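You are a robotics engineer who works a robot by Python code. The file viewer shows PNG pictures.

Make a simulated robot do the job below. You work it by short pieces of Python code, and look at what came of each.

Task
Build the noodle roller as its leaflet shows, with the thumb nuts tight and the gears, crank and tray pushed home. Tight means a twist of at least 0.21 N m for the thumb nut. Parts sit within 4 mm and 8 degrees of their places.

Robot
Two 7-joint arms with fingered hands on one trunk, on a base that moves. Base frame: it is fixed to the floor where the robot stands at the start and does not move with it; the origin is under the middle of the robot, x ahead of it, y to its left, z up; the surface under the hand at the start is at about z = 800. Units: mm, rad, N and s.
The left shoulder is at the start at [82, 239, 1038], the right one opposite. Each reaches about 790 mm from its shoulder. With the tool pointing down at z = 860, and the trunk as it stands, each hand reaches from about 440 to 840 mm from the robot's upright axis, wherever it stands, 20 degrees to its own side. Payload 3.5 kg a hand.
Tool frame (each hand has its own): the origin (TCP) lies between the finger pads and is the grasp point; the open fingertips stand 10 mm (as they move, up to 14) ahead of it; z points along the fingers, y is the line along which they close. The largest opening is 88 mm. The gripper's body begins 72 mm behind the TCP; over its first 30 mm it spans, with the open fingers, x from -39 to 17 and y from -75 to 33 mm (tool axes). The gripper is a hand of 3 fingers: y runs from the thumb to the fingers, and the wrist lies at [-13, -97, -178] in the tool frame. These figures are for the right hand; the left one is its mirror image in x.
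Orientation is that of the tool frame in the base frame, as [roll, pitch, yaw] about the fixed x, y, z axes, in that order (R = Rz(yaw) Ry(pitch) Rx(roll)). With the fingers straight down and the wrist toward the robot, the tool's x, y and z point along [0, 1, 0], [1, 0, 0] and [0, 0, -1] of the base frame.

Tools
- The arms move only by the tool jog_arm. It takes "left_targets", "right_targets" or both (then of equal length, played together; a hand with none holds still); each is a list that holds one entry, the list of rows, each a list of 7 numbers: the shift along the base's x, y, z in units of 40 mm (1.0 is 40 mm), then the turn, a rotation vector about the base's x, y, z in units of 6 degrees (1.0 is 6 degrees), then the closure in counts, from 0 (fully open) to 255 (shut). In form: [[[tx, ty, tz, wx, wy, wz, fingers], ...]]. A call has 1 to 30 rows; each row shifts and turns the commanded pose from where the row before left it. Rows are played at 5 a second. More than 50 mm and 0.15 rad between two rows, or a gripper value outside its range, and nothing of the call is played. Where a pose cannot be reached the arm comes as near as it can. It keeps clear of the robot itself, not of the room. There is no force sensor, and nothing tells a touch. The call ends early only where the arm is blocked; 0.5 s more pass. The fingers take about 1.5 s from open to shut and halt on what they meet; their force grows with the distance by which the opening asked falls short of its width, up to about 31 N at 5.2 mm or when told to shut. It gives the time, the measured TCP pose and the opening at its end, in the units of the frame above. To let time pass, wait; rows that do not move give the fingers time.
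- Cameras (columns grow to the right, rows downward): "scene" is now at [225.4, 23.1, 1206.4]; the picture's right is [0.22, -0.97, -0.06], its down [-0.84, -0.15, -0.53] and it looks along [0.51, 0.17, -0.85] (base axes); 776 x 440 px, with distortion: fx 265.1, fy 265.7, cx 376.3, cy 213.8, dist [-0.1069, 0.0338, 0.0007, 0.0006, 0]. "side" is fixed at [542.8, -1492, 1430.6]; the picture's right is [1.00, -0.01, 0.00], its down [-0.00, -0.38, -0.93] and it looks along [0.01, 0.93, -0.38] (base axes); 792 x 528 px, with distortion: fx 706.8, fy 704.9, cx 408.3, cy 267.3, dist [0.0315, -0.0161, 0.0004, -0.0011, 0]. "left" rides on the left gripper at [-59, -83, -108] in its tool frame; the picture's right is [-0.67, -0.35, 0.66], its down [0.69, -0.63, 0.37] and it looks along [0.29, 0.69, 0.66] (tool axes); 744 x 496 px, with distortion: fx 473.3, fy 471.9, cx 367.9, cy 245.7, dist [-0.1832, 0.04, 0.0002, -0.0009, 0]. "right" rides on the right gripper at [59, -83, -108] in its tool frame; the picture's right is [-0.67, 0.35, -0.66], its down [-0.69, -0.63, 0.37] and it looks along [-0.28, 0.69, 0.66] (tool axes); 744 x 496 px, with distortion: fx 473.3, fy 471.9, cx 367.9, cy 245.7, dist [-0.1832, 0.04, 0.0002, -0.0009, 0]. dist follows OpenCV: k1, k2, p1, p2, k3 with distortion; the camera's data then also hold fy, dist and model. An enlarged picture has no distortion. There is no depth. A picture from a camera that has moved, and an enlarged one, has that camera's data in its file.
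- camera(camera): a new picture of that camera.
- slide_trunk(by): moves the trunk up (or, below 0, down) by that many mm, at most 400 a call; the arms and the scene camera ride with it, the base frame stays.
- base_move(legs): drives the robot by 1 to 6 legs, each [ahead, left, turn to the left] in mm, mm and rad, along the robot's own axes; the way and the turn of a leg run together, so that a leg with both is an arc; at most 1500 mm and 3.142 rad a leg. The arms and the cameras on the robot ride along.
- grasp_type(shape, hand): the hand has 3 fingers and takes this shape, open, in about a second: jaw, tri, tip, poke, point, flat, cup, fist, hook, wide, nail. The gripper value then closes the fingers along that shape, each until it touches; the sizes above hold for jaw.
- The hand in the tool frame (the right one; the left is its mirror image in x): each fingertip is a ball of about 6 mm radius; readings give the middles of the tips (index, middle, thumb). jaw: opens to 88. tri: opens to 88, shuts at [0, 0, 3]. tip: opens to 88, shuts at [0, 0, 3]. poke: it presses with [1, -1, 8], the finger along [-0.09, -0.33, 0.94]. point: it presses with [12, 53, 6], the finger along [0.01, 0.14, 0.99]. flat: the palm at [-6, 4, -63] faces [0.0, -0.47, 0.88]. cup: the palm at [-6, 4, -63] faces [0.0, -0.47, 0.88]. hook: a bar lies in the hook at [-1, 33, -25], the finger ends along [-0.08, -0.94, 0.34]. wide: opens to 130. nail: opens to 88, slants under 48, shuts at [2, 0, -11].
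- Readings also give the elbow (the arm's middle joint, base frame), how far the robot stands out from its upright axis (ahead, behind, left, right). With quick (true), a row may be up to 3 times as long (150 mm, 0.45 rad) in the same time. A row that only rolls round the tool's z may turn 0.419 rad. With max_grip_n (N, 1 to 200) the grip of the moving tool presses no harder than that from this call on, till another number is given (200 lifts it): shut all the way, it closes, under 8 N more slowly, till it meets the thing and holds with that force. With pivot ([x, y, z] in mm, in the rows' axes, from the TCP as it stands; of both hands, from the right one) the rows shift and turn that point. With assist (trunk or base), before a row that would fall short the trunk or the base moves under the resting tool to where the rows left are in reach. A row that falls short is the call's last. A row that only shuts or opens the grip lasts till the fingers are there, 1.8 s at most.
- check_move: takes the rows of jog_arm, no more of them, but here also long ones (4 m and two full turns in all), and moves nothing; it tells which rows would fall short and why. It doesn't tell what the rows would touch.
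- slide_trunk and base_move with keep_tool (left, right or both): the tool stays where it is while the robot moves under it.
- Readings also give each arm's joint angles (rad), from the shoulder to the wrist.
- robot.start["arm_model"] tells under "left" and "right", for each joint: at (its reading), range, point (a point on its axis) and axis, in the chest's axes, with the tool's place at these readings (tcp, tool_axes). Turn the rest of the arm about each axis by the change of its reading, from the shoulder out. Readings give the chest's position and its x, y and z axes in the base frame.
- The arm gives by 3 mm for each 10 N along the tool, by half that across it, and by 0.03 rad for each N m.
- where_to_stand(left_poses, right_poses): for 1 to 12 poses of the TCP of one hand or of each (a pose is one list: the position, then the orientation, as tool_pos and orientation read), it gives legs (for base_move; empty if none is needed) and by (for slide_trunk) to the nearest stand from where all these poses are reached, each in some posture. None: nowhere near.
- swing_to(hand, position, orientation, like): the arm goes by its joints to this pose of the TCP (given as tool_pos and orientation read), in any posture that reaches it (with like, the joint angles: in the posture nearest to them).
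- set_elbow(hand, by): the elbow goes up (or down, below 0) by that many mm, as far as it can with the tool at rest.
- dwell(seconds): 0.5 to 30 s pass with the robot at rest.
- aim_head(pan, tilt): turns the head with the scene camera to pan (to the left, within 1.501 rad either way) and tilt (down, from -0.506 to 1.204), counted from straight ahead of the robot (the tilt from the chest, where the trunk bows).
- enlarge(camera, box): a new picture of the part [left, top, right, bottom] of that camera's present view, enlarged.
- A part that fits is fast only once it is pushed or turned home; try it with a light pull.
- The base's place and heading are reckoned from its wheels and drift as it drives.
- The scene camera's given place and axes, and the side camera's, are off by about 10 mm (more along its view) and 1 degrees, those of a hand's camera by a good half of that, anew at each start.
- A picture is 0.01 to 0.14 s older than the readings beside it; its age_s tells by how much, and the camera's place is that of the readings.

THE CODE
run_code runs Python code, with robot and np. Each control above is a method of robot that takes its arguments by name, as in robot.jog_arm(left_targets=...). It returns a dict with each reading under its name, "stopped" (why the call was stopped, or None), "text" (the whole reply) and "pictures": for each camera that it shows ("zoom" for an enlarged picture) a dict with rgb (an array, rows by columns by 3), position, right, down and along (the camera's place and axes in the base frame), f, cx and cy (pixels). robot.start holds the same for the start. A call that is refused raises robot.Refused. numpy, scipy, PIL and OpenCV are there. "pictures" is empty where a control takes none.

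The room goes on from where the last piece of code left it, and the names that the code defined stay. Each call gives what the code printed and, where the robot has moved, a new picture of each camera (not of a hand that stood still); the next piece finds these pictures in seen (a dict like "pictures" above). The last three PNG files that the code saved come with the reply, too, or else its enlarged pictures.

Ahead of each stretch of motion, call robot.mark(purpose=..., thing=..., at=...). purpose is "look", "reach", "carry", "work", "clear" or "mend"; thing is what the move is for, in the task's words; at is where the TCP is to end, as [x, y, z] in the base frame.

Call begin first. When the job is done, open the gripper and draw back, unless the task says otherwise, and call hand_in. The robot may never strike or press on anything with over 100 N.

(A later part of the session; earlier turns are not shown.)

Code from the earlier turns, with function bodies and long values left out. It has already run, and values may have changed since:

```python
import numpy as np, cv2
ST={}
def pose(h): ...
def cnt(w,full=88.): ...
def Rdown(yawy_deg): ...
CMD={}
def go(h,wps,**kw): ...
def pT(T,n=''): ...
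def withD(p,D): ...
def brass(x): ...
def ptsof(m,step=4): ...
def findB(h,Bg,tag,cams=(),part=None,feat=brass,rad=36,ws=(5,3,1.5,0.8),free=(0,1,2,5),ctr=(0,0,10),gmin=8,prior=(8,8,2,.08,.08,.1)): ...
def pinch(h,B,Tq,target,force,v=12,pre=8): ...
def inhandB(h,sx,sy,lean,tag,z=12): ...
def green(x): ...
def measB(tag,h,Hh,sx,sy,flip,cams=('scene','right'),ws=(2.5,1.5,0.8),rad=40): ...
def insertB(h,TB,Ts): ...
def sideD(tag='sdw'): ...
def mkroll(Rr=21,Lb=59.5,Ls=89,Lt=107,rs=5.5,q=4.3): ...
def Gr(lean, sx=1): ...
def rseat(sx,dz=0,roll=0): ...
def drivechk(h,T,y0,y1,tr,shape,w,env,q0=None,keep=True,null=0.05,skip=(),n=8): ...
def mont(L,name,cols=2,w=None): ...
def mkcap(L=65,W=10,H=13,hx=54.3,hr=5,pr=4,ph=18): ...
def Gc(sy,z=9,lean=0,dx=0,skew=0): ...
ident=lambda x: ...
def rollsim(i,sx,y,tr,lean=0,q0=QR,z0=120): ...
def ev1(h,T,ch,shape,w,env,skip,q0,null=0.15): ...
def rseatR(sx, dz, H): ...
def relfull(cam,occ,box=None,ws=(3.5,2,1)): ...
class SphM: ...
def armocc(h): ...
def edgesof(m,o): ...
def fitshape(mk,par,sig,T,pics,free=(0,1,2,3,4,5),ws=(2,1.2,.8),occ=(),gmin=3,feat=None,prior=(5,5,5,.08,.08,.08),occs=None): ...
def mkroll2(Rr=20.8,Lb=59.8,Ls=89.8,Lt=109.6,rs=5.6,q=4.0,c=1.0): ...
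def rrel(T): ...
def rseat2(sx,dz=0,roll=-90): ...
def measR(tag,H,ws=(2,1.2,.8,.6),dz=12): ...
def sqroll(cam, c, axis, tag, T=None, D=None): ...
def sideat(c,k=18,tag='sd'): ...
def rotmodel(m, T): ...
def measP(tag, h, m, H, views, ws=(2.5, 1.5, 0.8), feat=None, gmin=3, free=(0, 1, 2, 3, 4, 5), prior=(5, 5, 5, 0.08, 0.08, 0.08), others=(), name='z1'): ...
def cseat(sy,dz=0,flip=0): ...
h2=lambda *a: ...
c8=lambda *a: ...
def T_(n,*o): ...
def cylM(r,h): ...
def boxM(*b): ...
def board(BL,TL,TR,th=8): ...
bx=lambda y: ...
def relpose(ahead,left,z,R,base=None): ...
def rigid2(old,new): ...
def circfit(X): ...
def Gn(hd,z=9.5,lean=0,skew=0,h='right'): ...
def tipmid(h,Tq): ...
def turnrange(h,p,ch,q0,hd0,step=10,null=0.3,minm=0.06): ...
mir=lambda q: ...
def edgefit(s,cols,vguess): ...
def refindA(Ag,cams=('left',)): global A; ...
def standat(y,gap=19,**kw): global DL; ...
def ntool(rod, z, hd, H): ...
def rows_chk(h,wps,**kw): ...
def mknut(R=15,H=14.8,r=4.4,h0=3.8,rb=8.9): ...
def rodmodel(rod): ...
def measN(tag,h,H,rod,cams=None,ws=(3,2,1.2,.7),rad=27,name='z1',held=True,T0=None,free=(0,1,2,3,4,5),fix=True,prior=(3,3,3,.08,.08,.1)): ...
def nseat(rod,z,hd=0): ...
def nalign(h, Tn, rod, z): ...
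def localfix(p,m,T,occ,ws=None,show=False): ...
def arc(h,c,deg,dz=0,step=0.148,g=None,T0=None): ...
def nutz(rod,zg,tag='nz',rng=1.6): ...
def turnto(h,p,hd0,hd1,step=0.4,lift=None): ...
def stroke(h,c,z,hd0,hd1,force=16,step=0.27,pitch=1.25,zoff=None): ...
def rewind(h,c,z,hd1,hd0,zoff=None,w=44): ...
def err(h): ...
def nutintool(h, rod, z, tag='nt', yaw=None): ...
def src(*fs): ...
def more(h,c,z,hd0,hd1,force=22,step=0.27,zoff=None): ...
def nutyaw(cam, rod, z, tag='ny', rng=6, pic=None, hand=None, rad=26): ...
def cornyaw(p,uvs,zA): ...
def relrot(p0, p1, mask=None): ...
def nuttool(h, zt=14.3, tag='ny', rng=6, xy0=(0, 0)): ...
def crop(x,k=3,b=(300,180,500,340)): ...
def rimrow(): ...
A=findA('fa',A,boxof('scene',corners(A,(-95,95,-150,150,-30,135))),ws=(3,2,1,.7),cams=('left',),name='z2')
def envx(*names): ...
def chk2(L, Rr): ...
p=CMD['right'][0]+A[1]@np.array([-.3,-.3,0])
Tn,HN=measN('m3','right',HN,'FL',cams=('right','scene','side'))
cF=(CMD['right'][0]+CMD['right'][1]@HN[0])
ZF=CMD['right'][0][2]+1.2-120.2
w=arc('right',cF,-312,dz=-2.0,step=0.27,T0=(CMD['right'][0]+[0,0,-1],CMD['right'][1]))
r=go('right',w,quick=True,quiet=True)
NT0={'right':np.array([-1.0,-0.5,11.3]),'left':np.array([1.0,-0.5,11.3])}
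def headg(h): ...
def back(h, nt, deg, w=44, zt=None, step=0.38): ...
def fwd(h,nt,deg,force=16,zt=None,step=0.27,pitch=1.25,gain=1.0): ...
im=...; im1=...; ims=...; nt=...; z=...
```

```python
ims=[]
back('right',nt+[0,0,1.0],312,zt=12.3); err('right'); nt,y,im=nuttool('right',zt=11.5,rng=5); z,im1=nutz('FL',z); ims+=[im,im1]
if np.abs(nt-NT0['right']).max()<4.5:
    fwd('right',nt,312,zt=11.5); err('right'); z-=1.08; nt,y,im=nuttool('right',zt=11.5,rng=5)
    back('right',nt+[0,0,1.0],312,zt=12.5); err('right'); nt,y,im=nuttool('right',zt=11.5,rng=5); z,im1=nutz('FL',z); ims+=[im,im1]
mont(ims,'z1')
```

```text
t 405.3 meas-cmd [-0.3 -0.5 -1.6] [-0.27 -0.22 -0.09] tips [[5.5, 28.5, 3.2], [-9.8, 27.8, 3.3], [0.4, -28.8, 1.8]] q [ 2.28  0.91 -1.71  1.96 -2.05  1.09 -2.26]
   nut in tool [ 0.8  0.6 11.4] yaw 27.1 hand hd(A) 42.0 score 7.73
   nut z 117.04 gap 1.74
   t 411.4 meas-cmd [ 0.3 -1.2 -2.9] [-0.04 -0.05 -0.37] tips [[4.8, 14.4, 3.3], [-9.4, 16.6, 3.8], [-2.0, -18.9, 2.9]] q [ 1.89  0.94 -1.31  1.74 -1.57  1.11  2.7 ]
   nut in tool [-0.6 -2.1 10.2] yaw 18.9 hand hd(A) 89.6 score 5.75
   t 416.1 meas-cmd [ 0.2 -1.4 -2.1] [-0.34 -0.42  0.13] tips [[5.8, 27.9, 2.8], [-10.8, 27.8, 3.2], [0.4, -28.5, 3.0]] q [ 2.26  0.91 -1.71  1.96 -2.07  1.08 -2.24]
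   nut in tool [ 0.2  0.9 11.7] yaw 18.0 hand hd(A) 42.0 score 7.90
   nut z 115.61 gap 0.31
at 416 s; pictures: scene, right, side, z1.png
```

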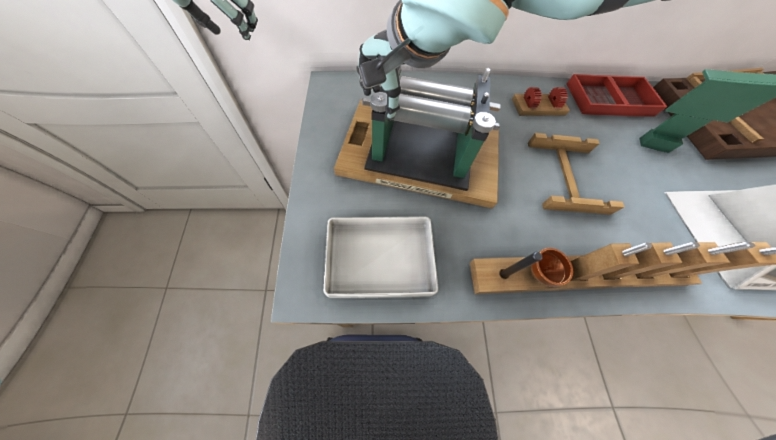

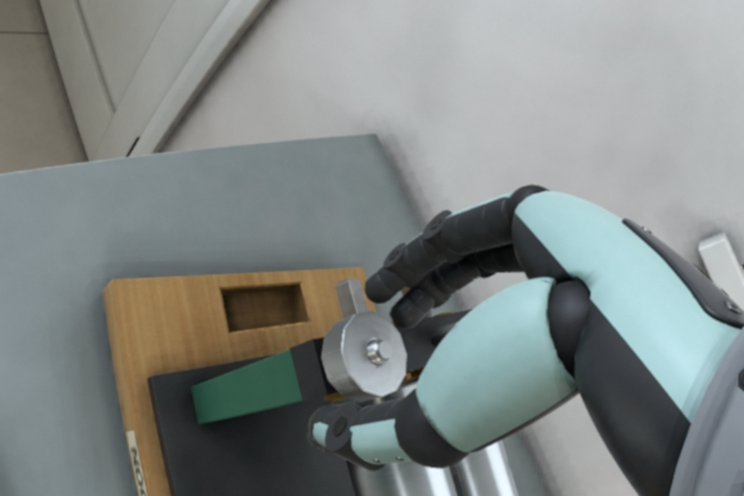

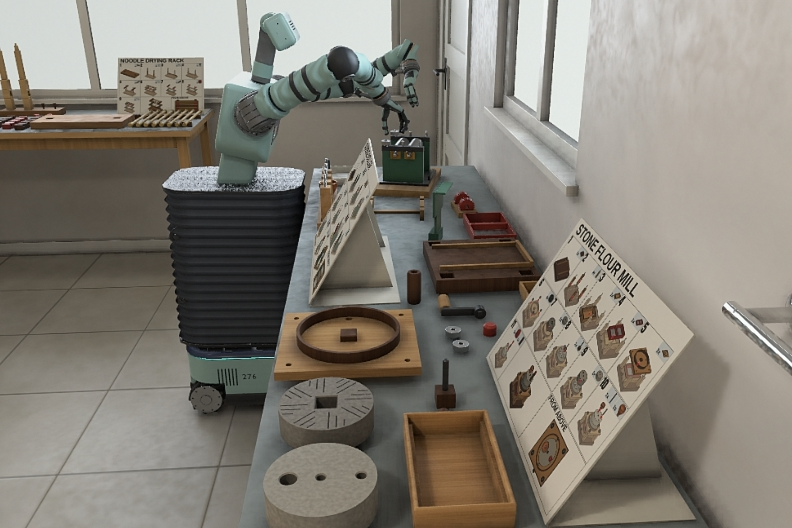

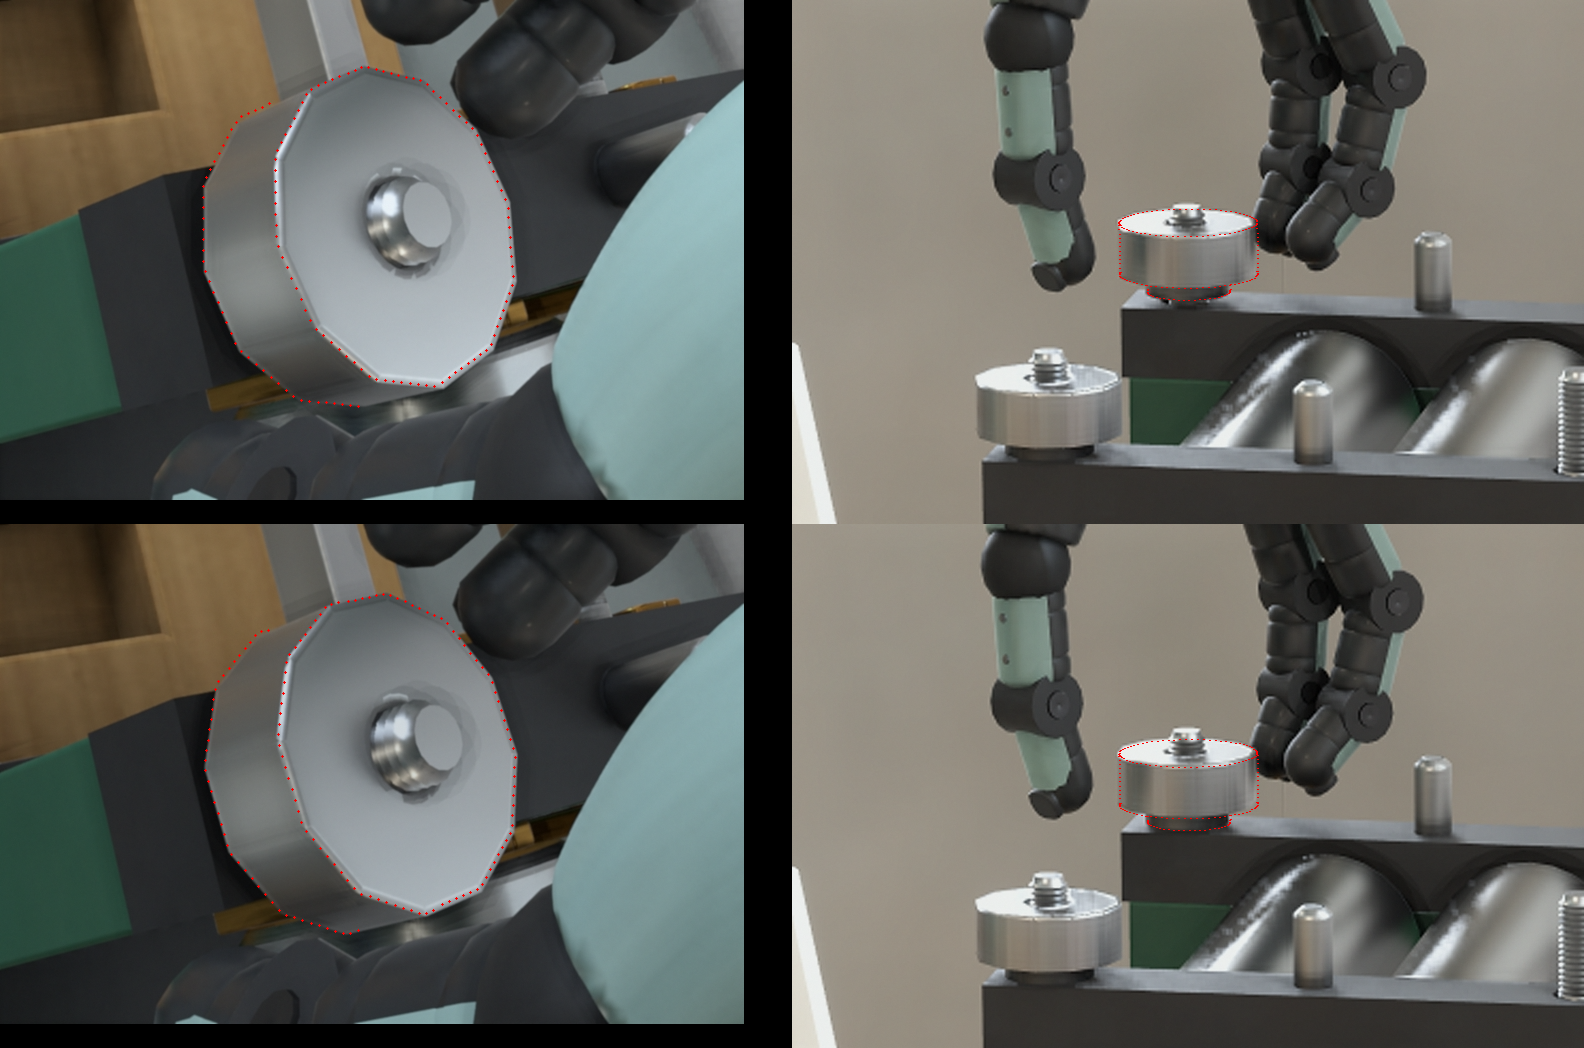

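```python
def step_(h,deg,force=None,dz=0):
    p,R=CMD[h]; cN=p+R@NT0[h]; kw=dict(max_grip_n=force) if force else {}
    return go(h,arc(h,cN,-deg,dz=dz,step=0.2,g=255),quick=True,quiet=True,**kw)
def watch(h,nt,yprev,deg):
    nt,y,im=nuttool(h,zt=10,xy0=tuple(np.clip(nt[:2],-4,4)),rng=4); d=(yprev-y-deg+24)%30-24+deg; ft=np.array(ST[h+'_fingertips']); print('  hd %.0f hand %.0f nut %.1f'%(headg(h),deg,d),'thumb',ft[2],'idx',ft[0],'mid',ft[1],'e',(pose(h)[0]-CMD[h][0]).round(1)); return nt,y,d,im
NT0['right'][0]=-0.5
fwd('right',nt,125,force=24,zt=9.8); nt,y,d,im=watch('right',nt,y,125); ims=[im]
for k in range(3):
    if abs(nt[0]+.5)>3.2: break
    step_('right',20); nt,y,d,im=watch('right',nt,y,20); ims.append(im)
    if d<6: break
mont(ims,'z1')
```

```text
nut in tool [1.  0.2 9.5] yaw 1.1 hand hd(A) -83.8 score 4.58
  hd -90 hand 125 nut 106.9 thumb [  4.7 -16.4   1.8] idx [ 2.2 16.6  2.7] mid [-9.3 16.9  2.5] e [ 2.4 -0.7 -2.7]
   nut in tool [1.4 0.9 9. ] yaw 4.8 hand hd(A) -103.7 score 5.58
  hd -110 hand 20 nut -3.7 thumb [ -0.8 -15.7   1.9] idx [ 9.6 14.6  3.3] mid [-8.8 18.3  2.9] e [ 3.1 -0.7 -3.3]
at 421 s; pictures: scene, right, side, z1.png
```

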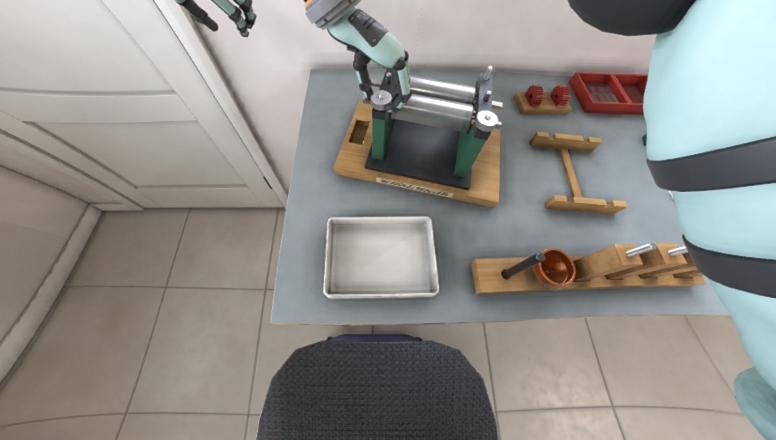

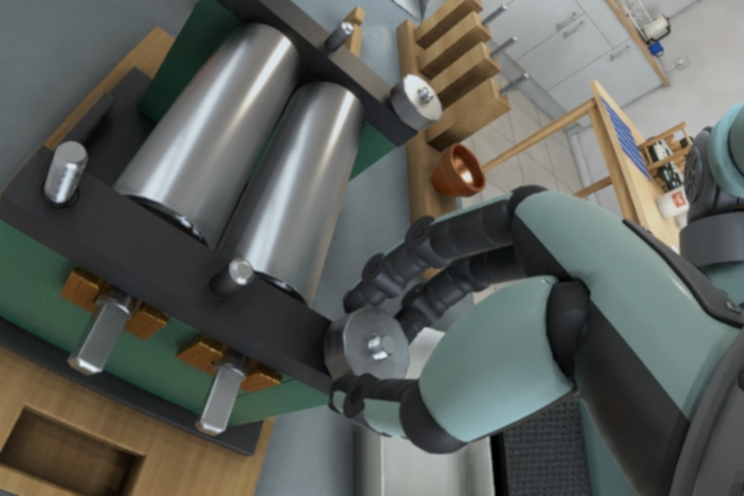

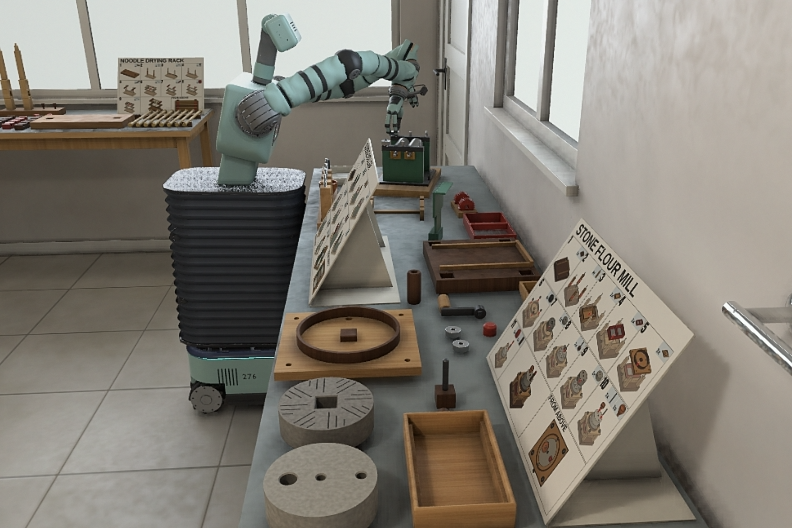

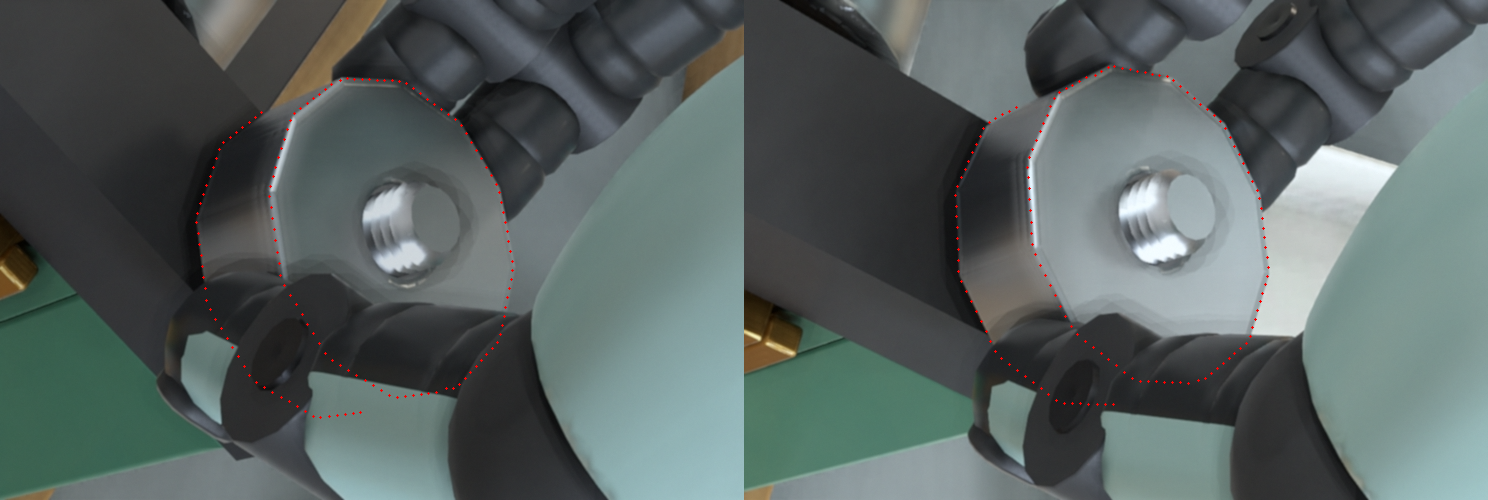

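```python
ims=[]
for k in range(4):
    if abs(nt[0]+.5)>3.2: break
    step_('right',20); nt,y,d,im=watch('right',nt,y,20); ims.append(im)
    if d<6: break
z,im1=nutz('FL',115.3)
mont(ims+[im1],'z1')
```

```text
nut in tool [1.3 0.2 8.8] yaw 11.2 hand hd(A) -123.5 score 5.49
  hd -130 hand 20 nut 23.6 thumb [  0.2 -15.9   2. ] idx [ 7.1 16.2  3.2] mid [-10.4  16.4   2. ] e [ 3.7 -0.9 -3.1]
   nut in tool [ 0.9  1.7 10.4] yaw 20.6 hand hd(A) -143.2 score 5.33
  hd -150 hand 20 nut 20.7 thumb [  0.2 -15.9   2. ] idx [ 6.8 17.2  3.6] mid [-10.4  16.4   2. ] e [ 3.4 -1.8 -2.6]
   nut in tool [1.7 0.2 9.7] yaw 28.2 hand hd(A) -163.7 score 5.08
  hd -170 hand 20 nut 22.4 thumb [  0.8 -17.5   1.8] idx [ 6.4 15.8  2.2] mid [-9.5 15.8  2.1] e [ 2.5 -2.1 -3.4]
   nut in tool [ 2.7 -1.6  8.9] yaw 15.3 hand hd(A) 176.3 score 5.99
  hd 170 hand 20 nut 12.9 thumb [  0.2 -18.1   1.7] idx [10.1 13.6  4. ] mid [-7.8 15.6  2.7] e [ 0.9 -1.9 -4.2]
   nut z 115.35 gap 0.05
at 424 s; pictures: scene, right, side, z1.png
```

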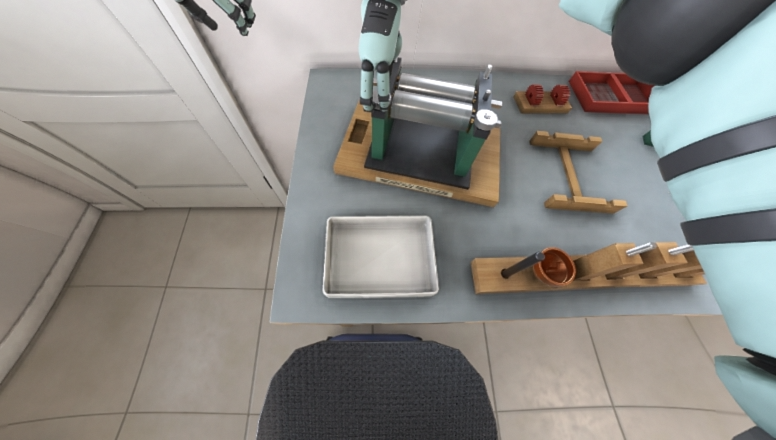

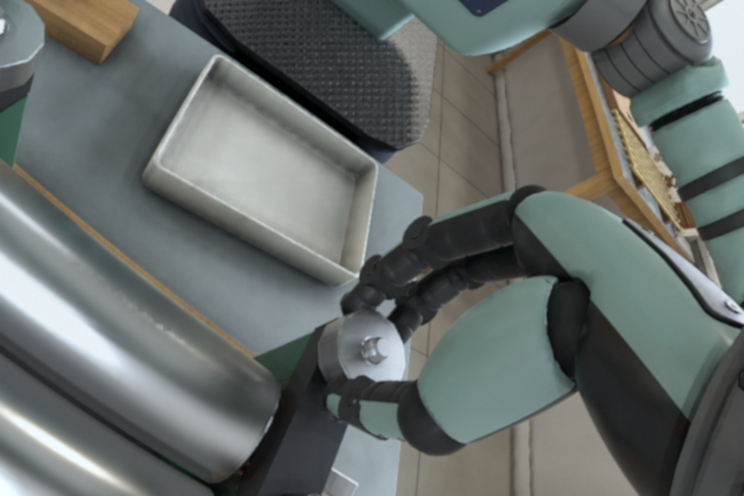

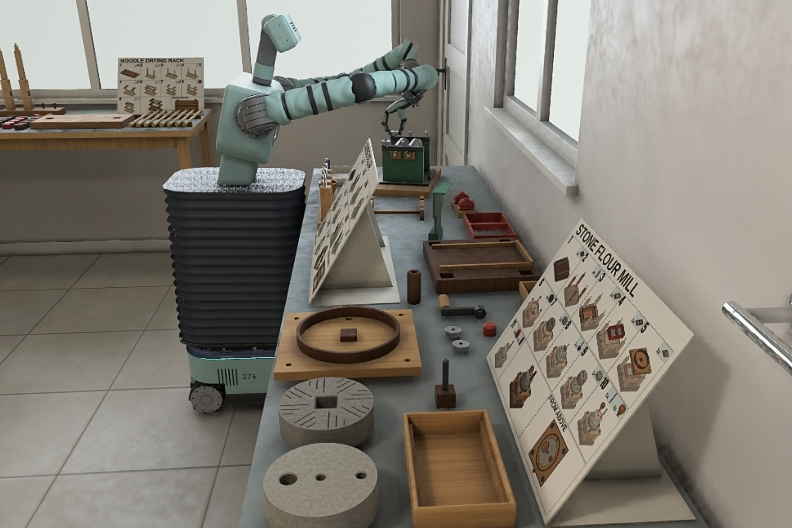

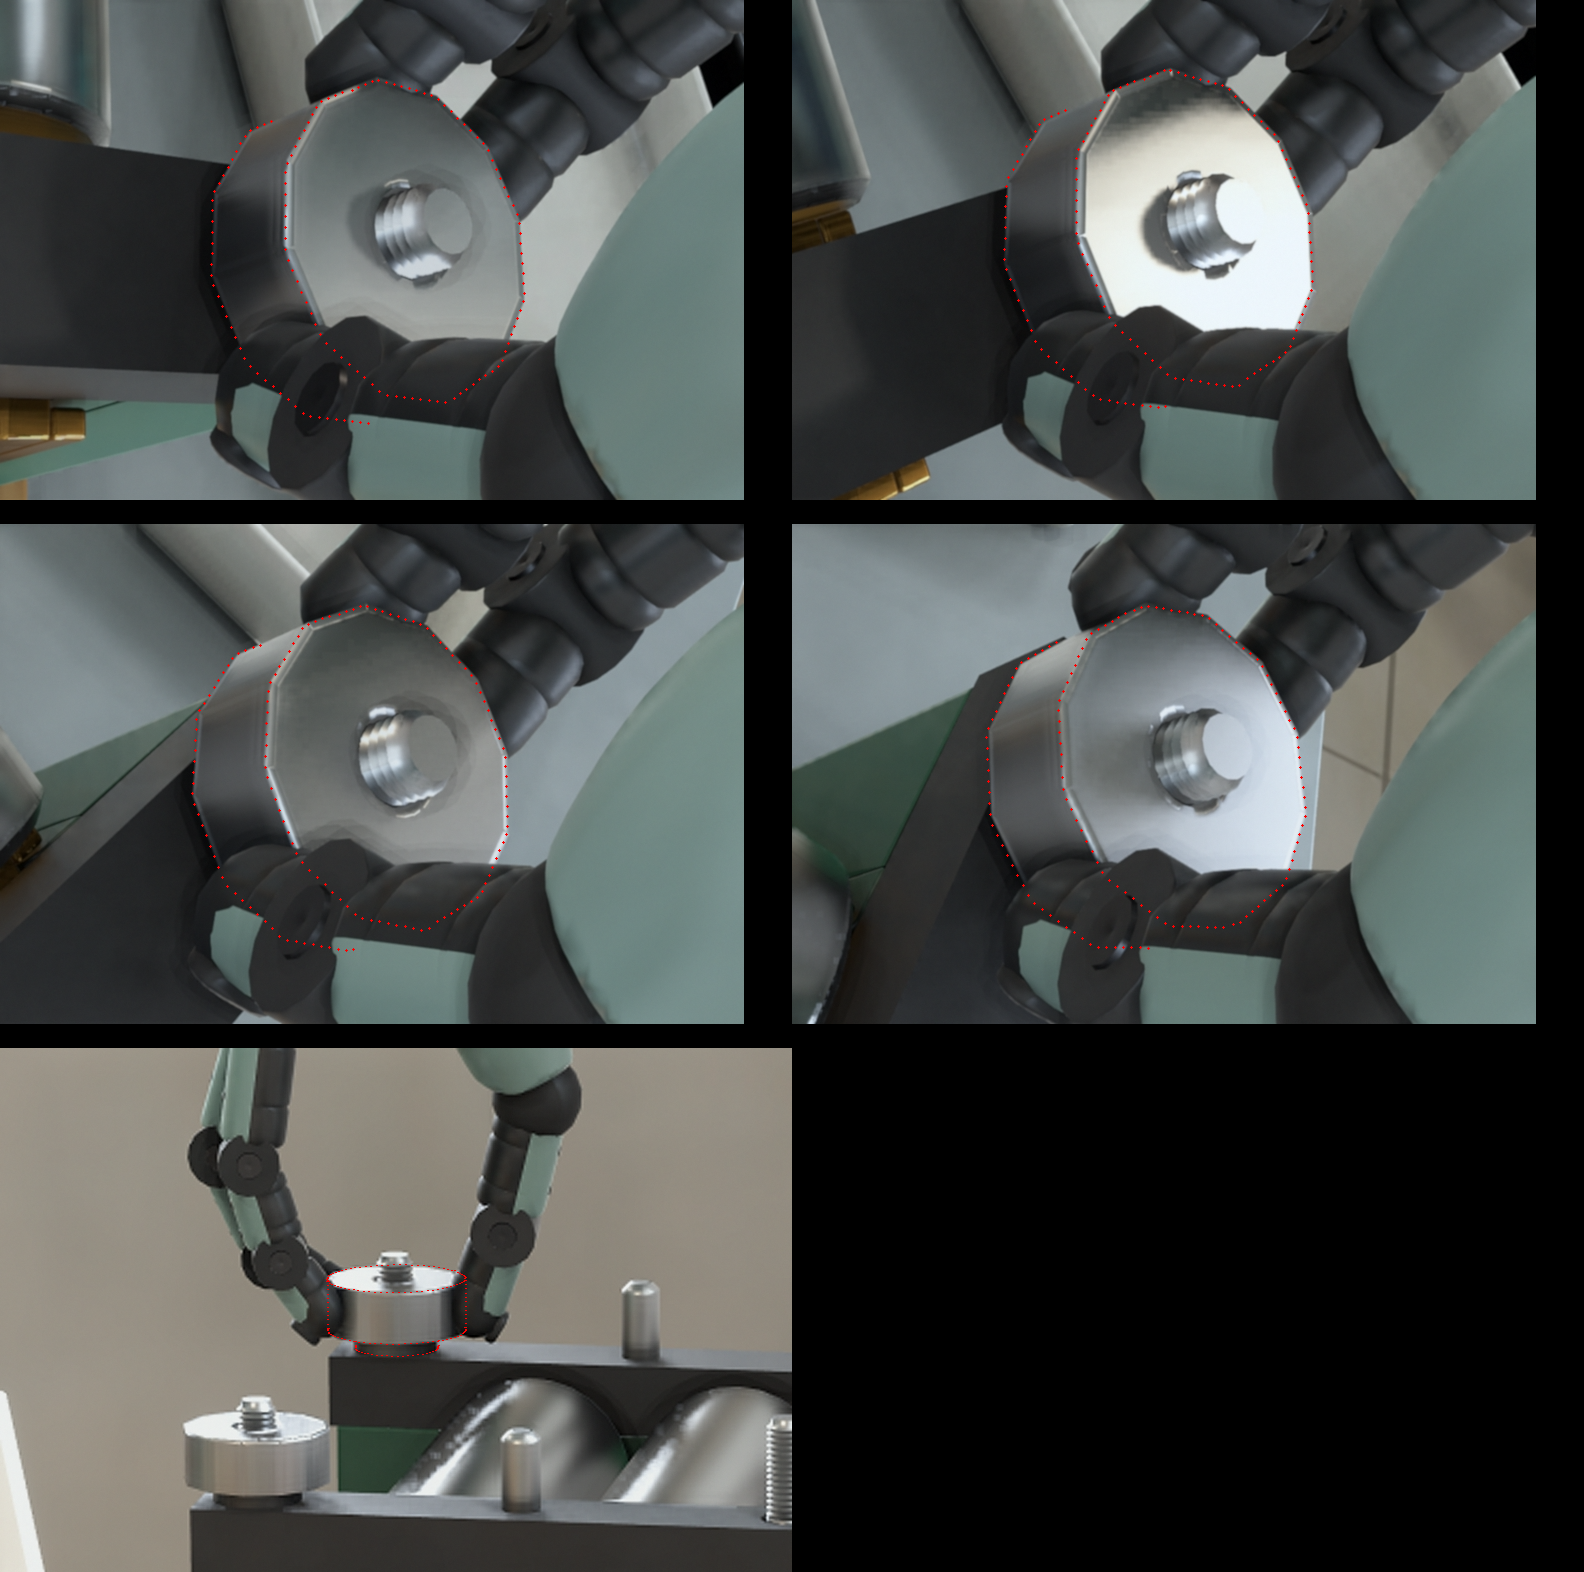

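```python
def step_(h,deg,force=None,dz=0,dx=0):
    p,R=CMD[h]; p=p+R[:,0]*dx; cN=p+R@NT0[h]; kw=dict(max_grip_n=force) if force else {}
    return go(h,arc(h,cN,-deg,dz=dz,step=0.2,g=255,T0=(p,R)),quick=True,quiet=True,**kw)
ims=[]
for k in range(3):
    if abs(nt[0]+.5)>4.2: break
    step_('right',20,dx=np.clip(0.6*(nt[0]+.3),-1.5,1.5)); nt,y,d,im=watch('right',nt,y,20); ims.append(im)
    if d<6: break
mont(ims,'z1')
```

```text
nut in tool [-2.  -1.5 11. ] yaw 7.6 hand hd(A) 156.7 score 4.76
  hd 150 hand 20 nut 7.7 thumb [  3.1 -19.2   3.4] idx [ 0.1 14.7  2.8] mid [-7.9 15.6  2.5] e [-0.2 -2.9 -3.7]
   nut in tool [-1.  -0.9 10.7] yaw 22.6 hand hd(A) 136.7 score 4.80
  hd 130 hand 20 nut 15.0 thumb [ -0.2 -18.3   2.7] idx [ 4.5 15.6  3.9] mid [-6.9 16.6  2.3] e [-0.3 -3.5 -3.2]
   nut in tool [-1.4 -1.3 10.4] yaw 9.3 hand hd(A) 116.7 score 5.00
  hd 110 hand 20 nut 13.3 thumb [ -0.7 -18.6   3.3] idx [ 4.5 15.6  3.9] mid [-6.9 16.6  2.3] e [-1.4 -2.6 -2.1]
at 426 s; pictures: scene, right, side, z1.png
```

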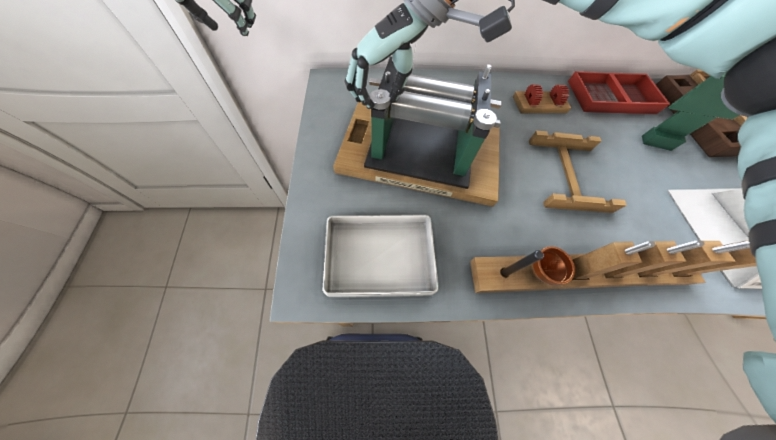

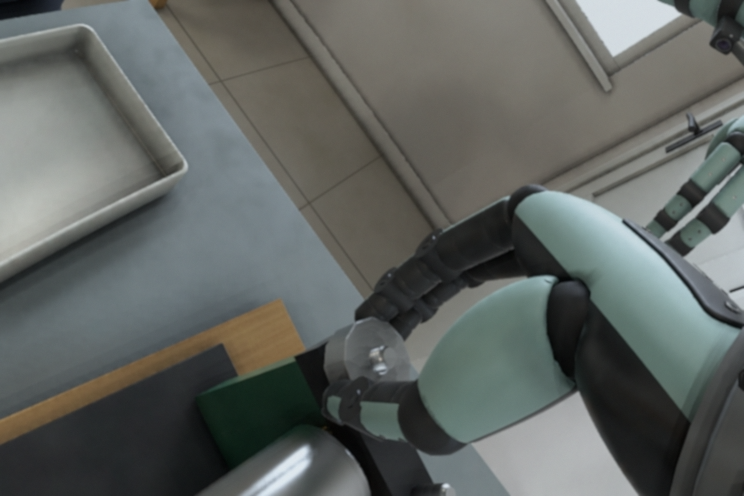

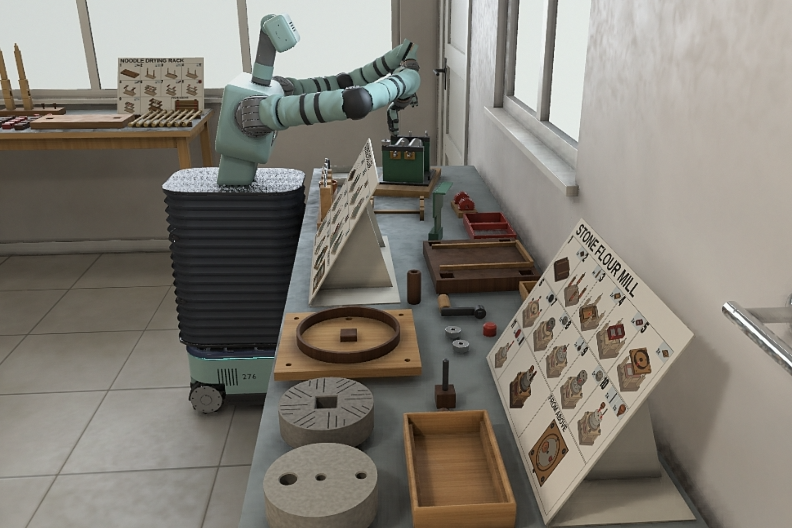

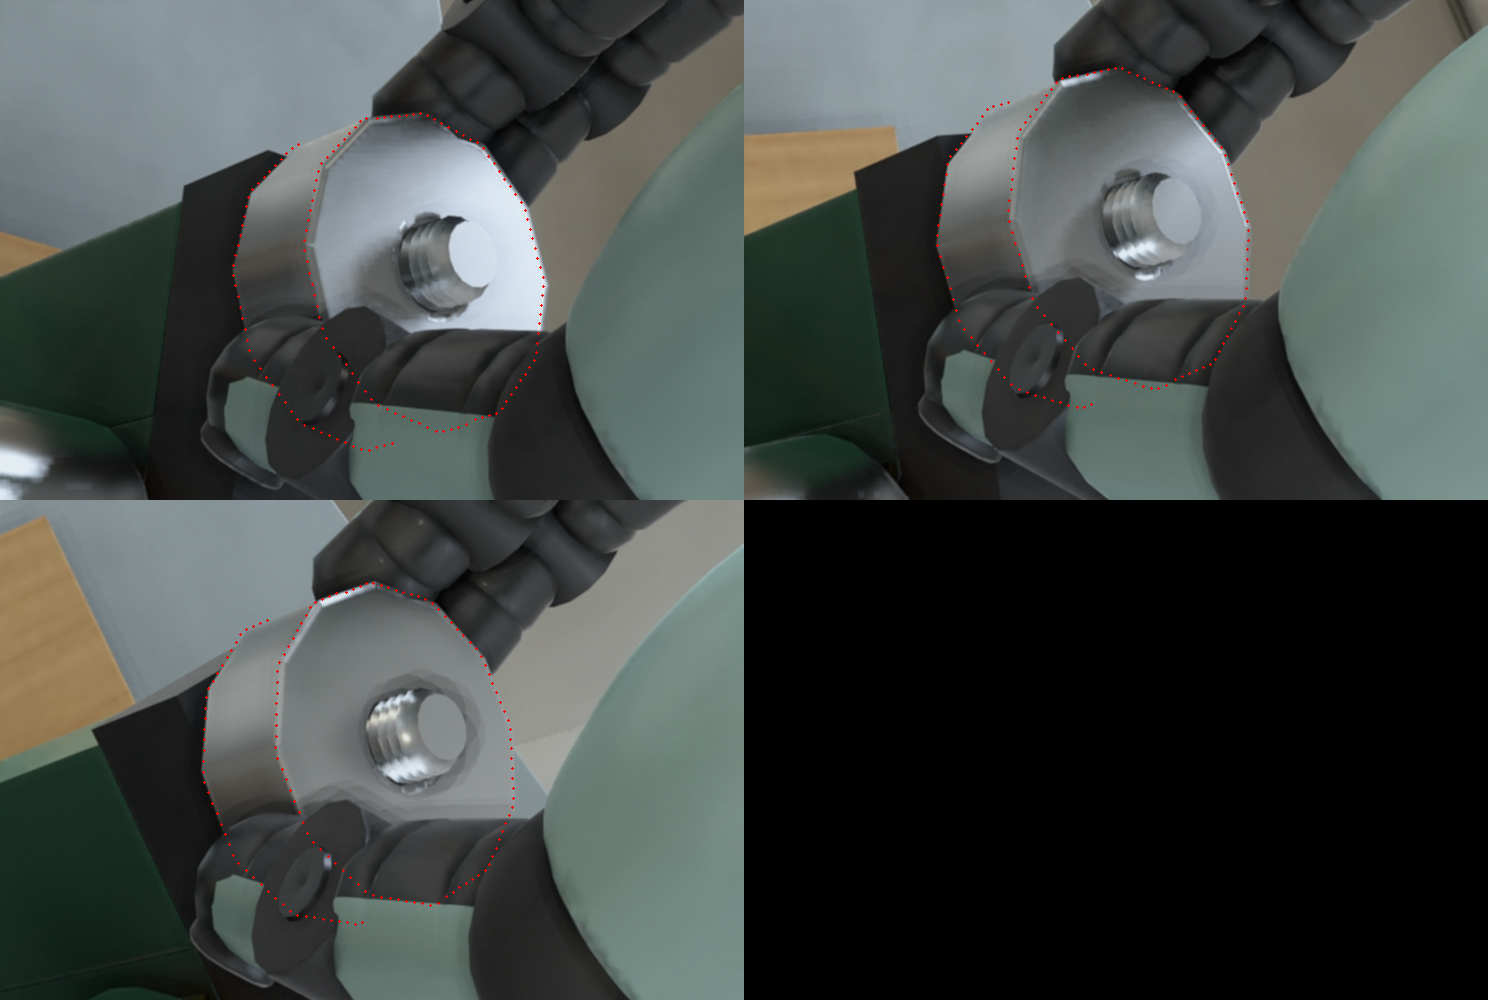

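```python
ims=[]
for k in range(1):
    step_('right',24,dx=np.clip(0.6*(nt[0]+.3),-1.5,1.5)); nt,y,d,im=watch('right',nt,y,24); ims.append(im)
z,im1=nutz('FL',115.3); ims.append(im1)
mont(ims,'z1')
```

```text
nut in tool [-1.9 -2.6  9.4] yaw 18.6 hand hd(A) 92.8 score 5.85
  hd 86 hand 24 nut 20.7 thumb [ -2.8 -19.5   2.2] idx [ 4.3 14.2  2.6] mid [-6.9 16.6  2.3] e [-4.4 -1.3 -2. ]
   nut z 114.95 gap -0.35
at 427 s; pictures: scene, right, side, z1.png
```

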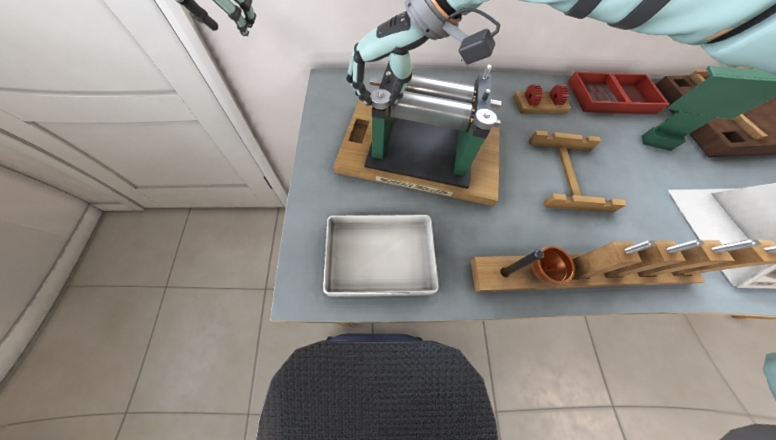

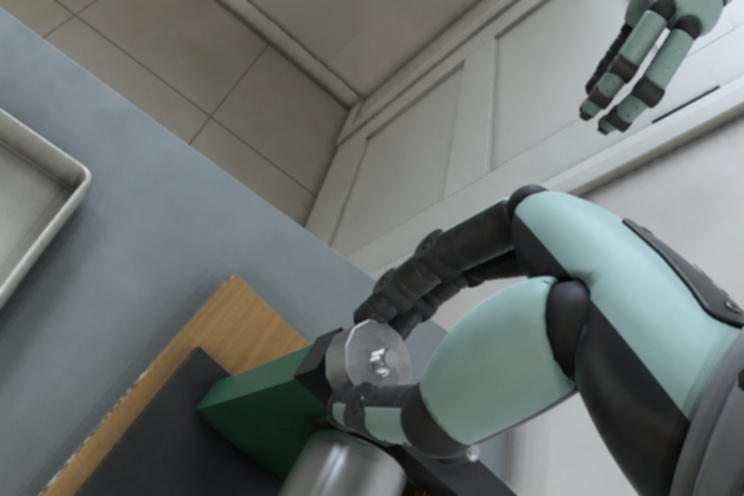

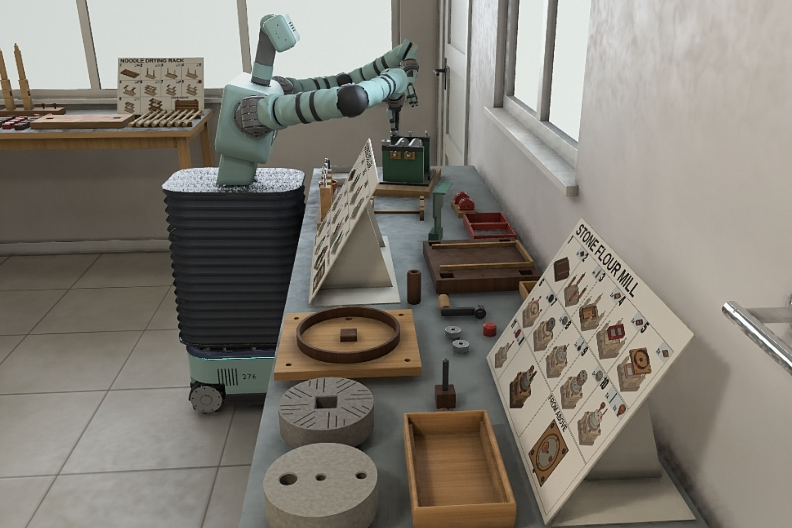

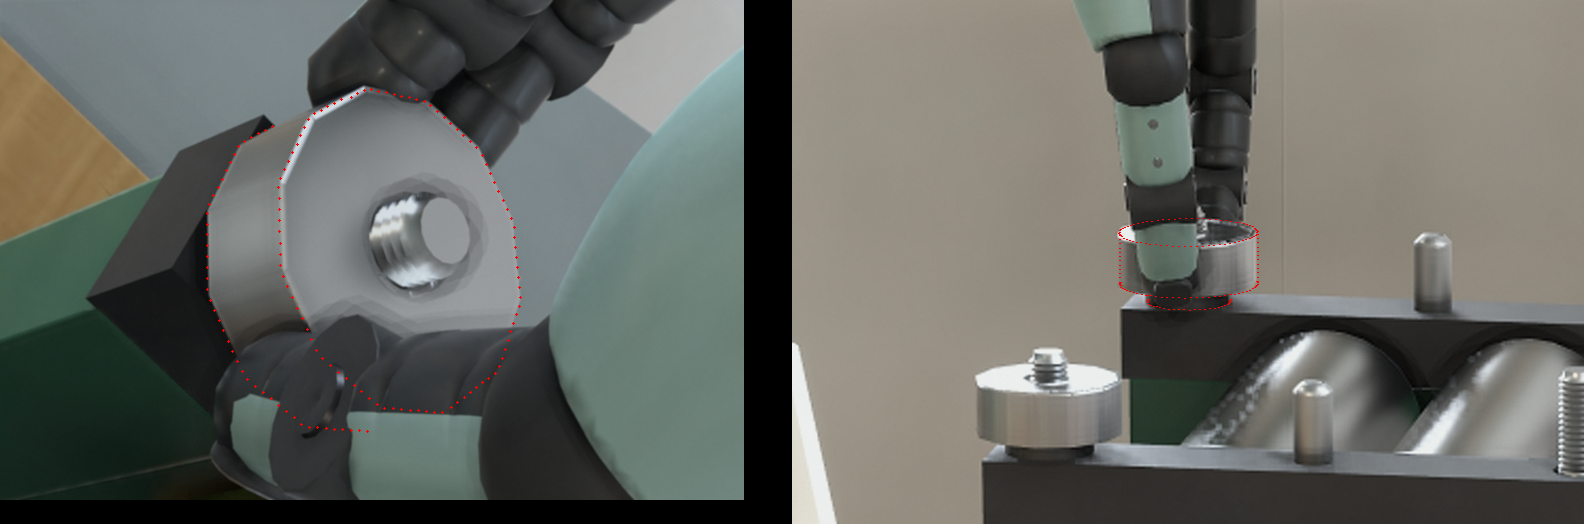

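```python
e=(pose('right')[0]-CMD['right'][0]); print(e)
back('right',nt+[0.8,1.5,1.0],165,zt=12.3); err('right'); nt,y,im=nuttool('right',zt=11.5,rng=5); z,im1=nutz('FL',115.2); ims=[im,im1]
if np.abs(nt-NT0['right']).max()<4.5:
    fwd('right',nt,22,force=27,zt=9.6,pitch=0); nt,y,d,im=watch('right',nt,y,22); ims.append(im)
    for k in range(3):
        if abs(nt[0]+.5)>3.5: break
        step_('right',18,dx=np.clip(0.4*(nt[0]+.3),-1,1)); nt,y,d,im=watch('right',nt,y,18); ims.append(im)
        if d<4: break
mont(ims,'z1')
```

```text
[-4.405 -1.26  -1.99 ]
   t 430.9 meas-cmd [ 0.6  1.8 -1.2] [ 0.01  0.3  -0.25] tips [[4.0, 28.5, 2.4], [-9.2, 28.6, 2.8], [0.3, -28.3, 1.6]] q [ 2.38  0.22 -2.04  0.93 -1.79  2.53 -1.23]
   nut in tool [ 1.8  2.1 12.6] yaw 18.1 hand hd(A) -102.4 score 7.84
   nut z 115.35 gap 0.05
   nut in tool [-6.2  0.5 11.7] yaw 7.5 hand hd(A) -124.0 score 3.92
  hd -131 hand 22 nut 10.5 thumb [ -3.  -18.4   1.9] idx [ 0.2 15.6  3.1] mid [-8.3 16.6  3. ] e [ 2.9 -3.5 -1.9]
at 434 s; pictures: scene, right, side, z1.png
```

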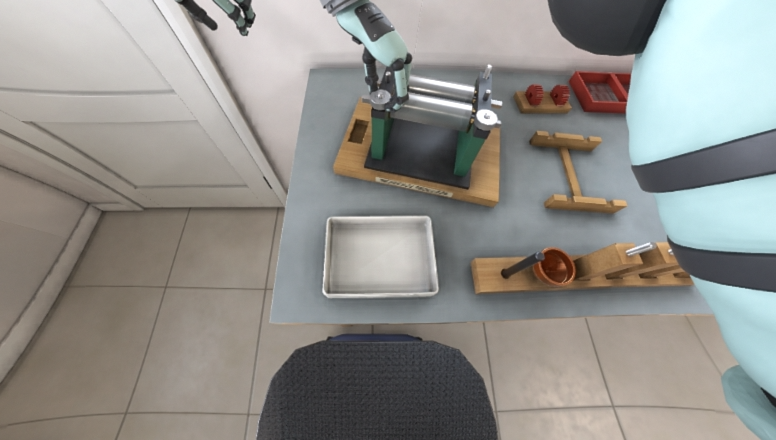

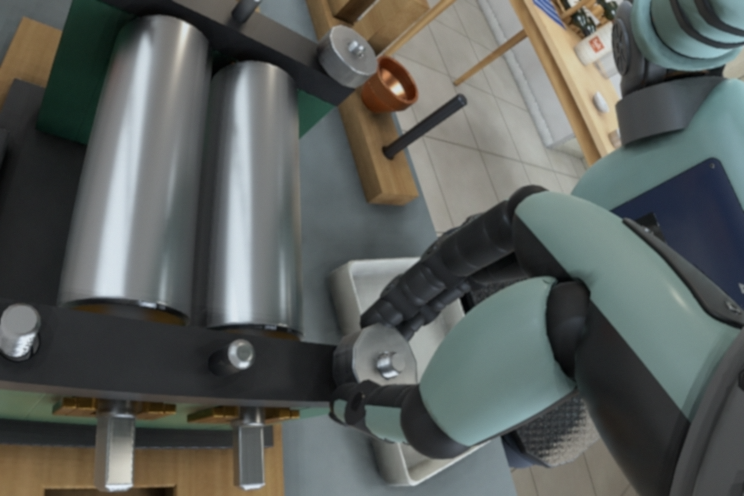

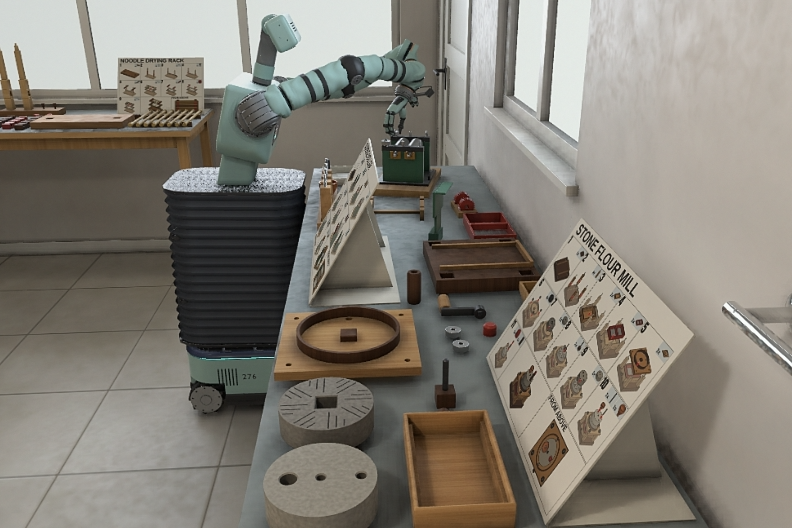

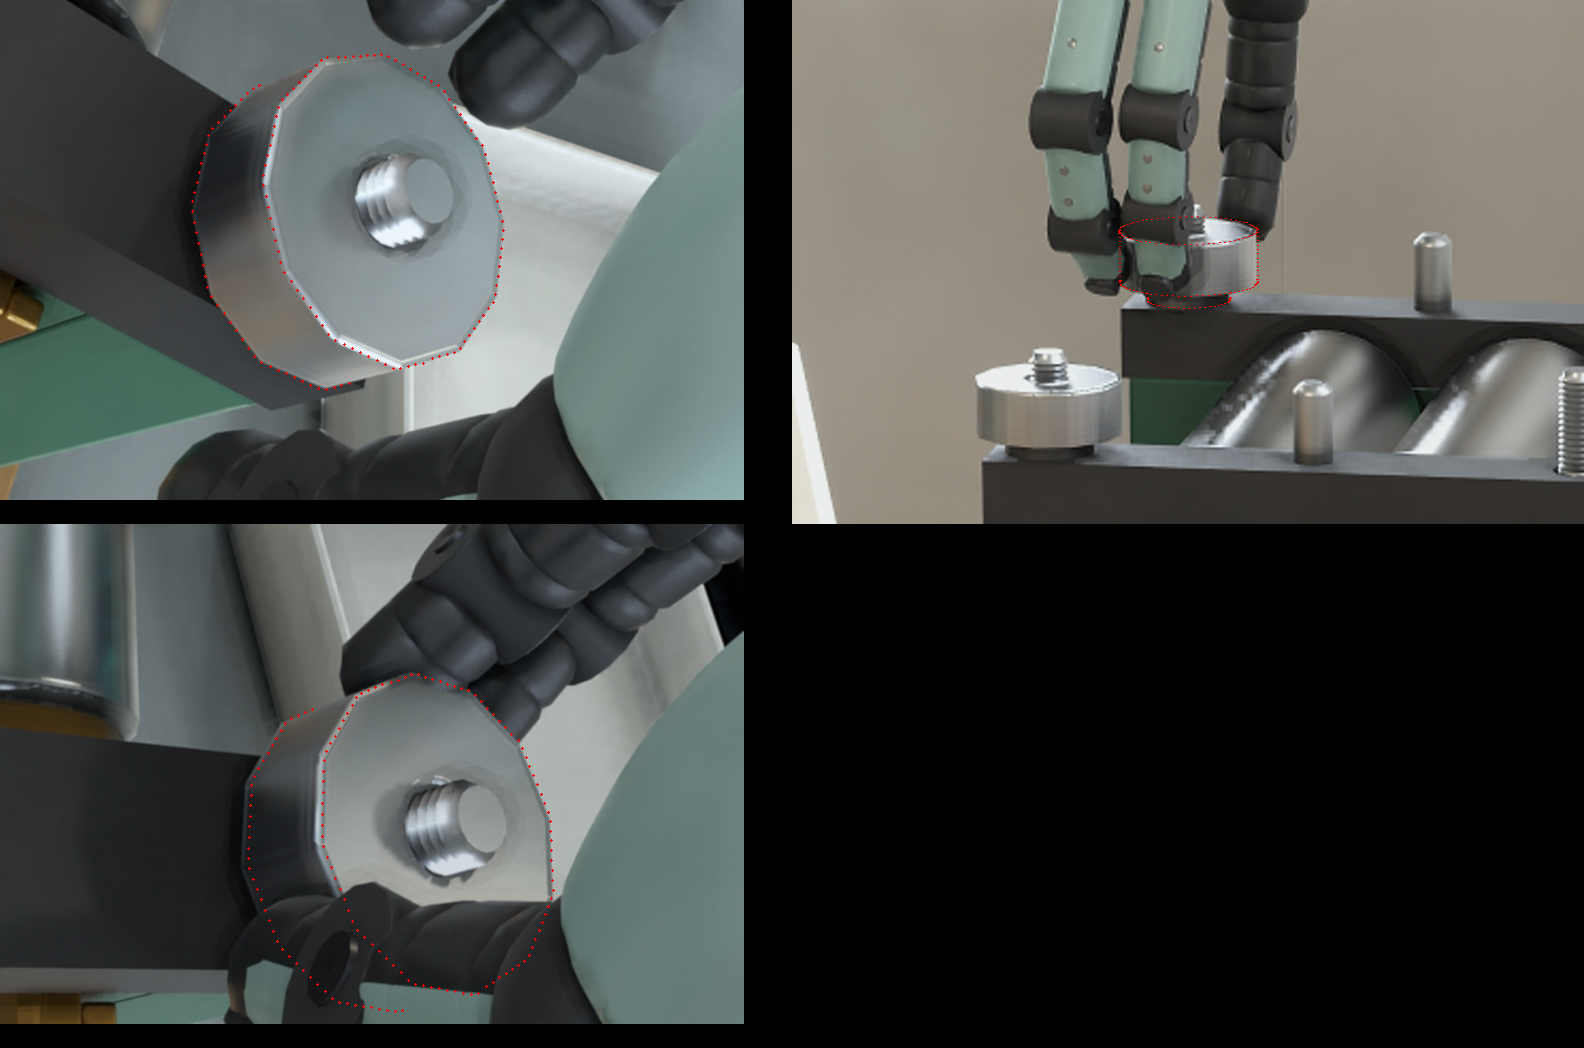

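```python
ims=[]
step_('right',15,dx=-2.0,dz=-0.8); nt,y,d,im=watch('right',nt,y,15); ims.append(im)
mont(ims,'z1')
```

```text
nut in tool [-5.2  0.6 12.2] yaw 22.3 hand hd(A) -138.9 score 5.54
  hd -146 hand 15 nut 15.3 thumb [ -2.4 -17.6   2.6] idx [ 2.1 14.8  3.1] mid [-10.6  17.2   3. ] e [ 2.5 -5.2 -1.4]
at 434 s; pictures: scene, right, side, z1.png
```

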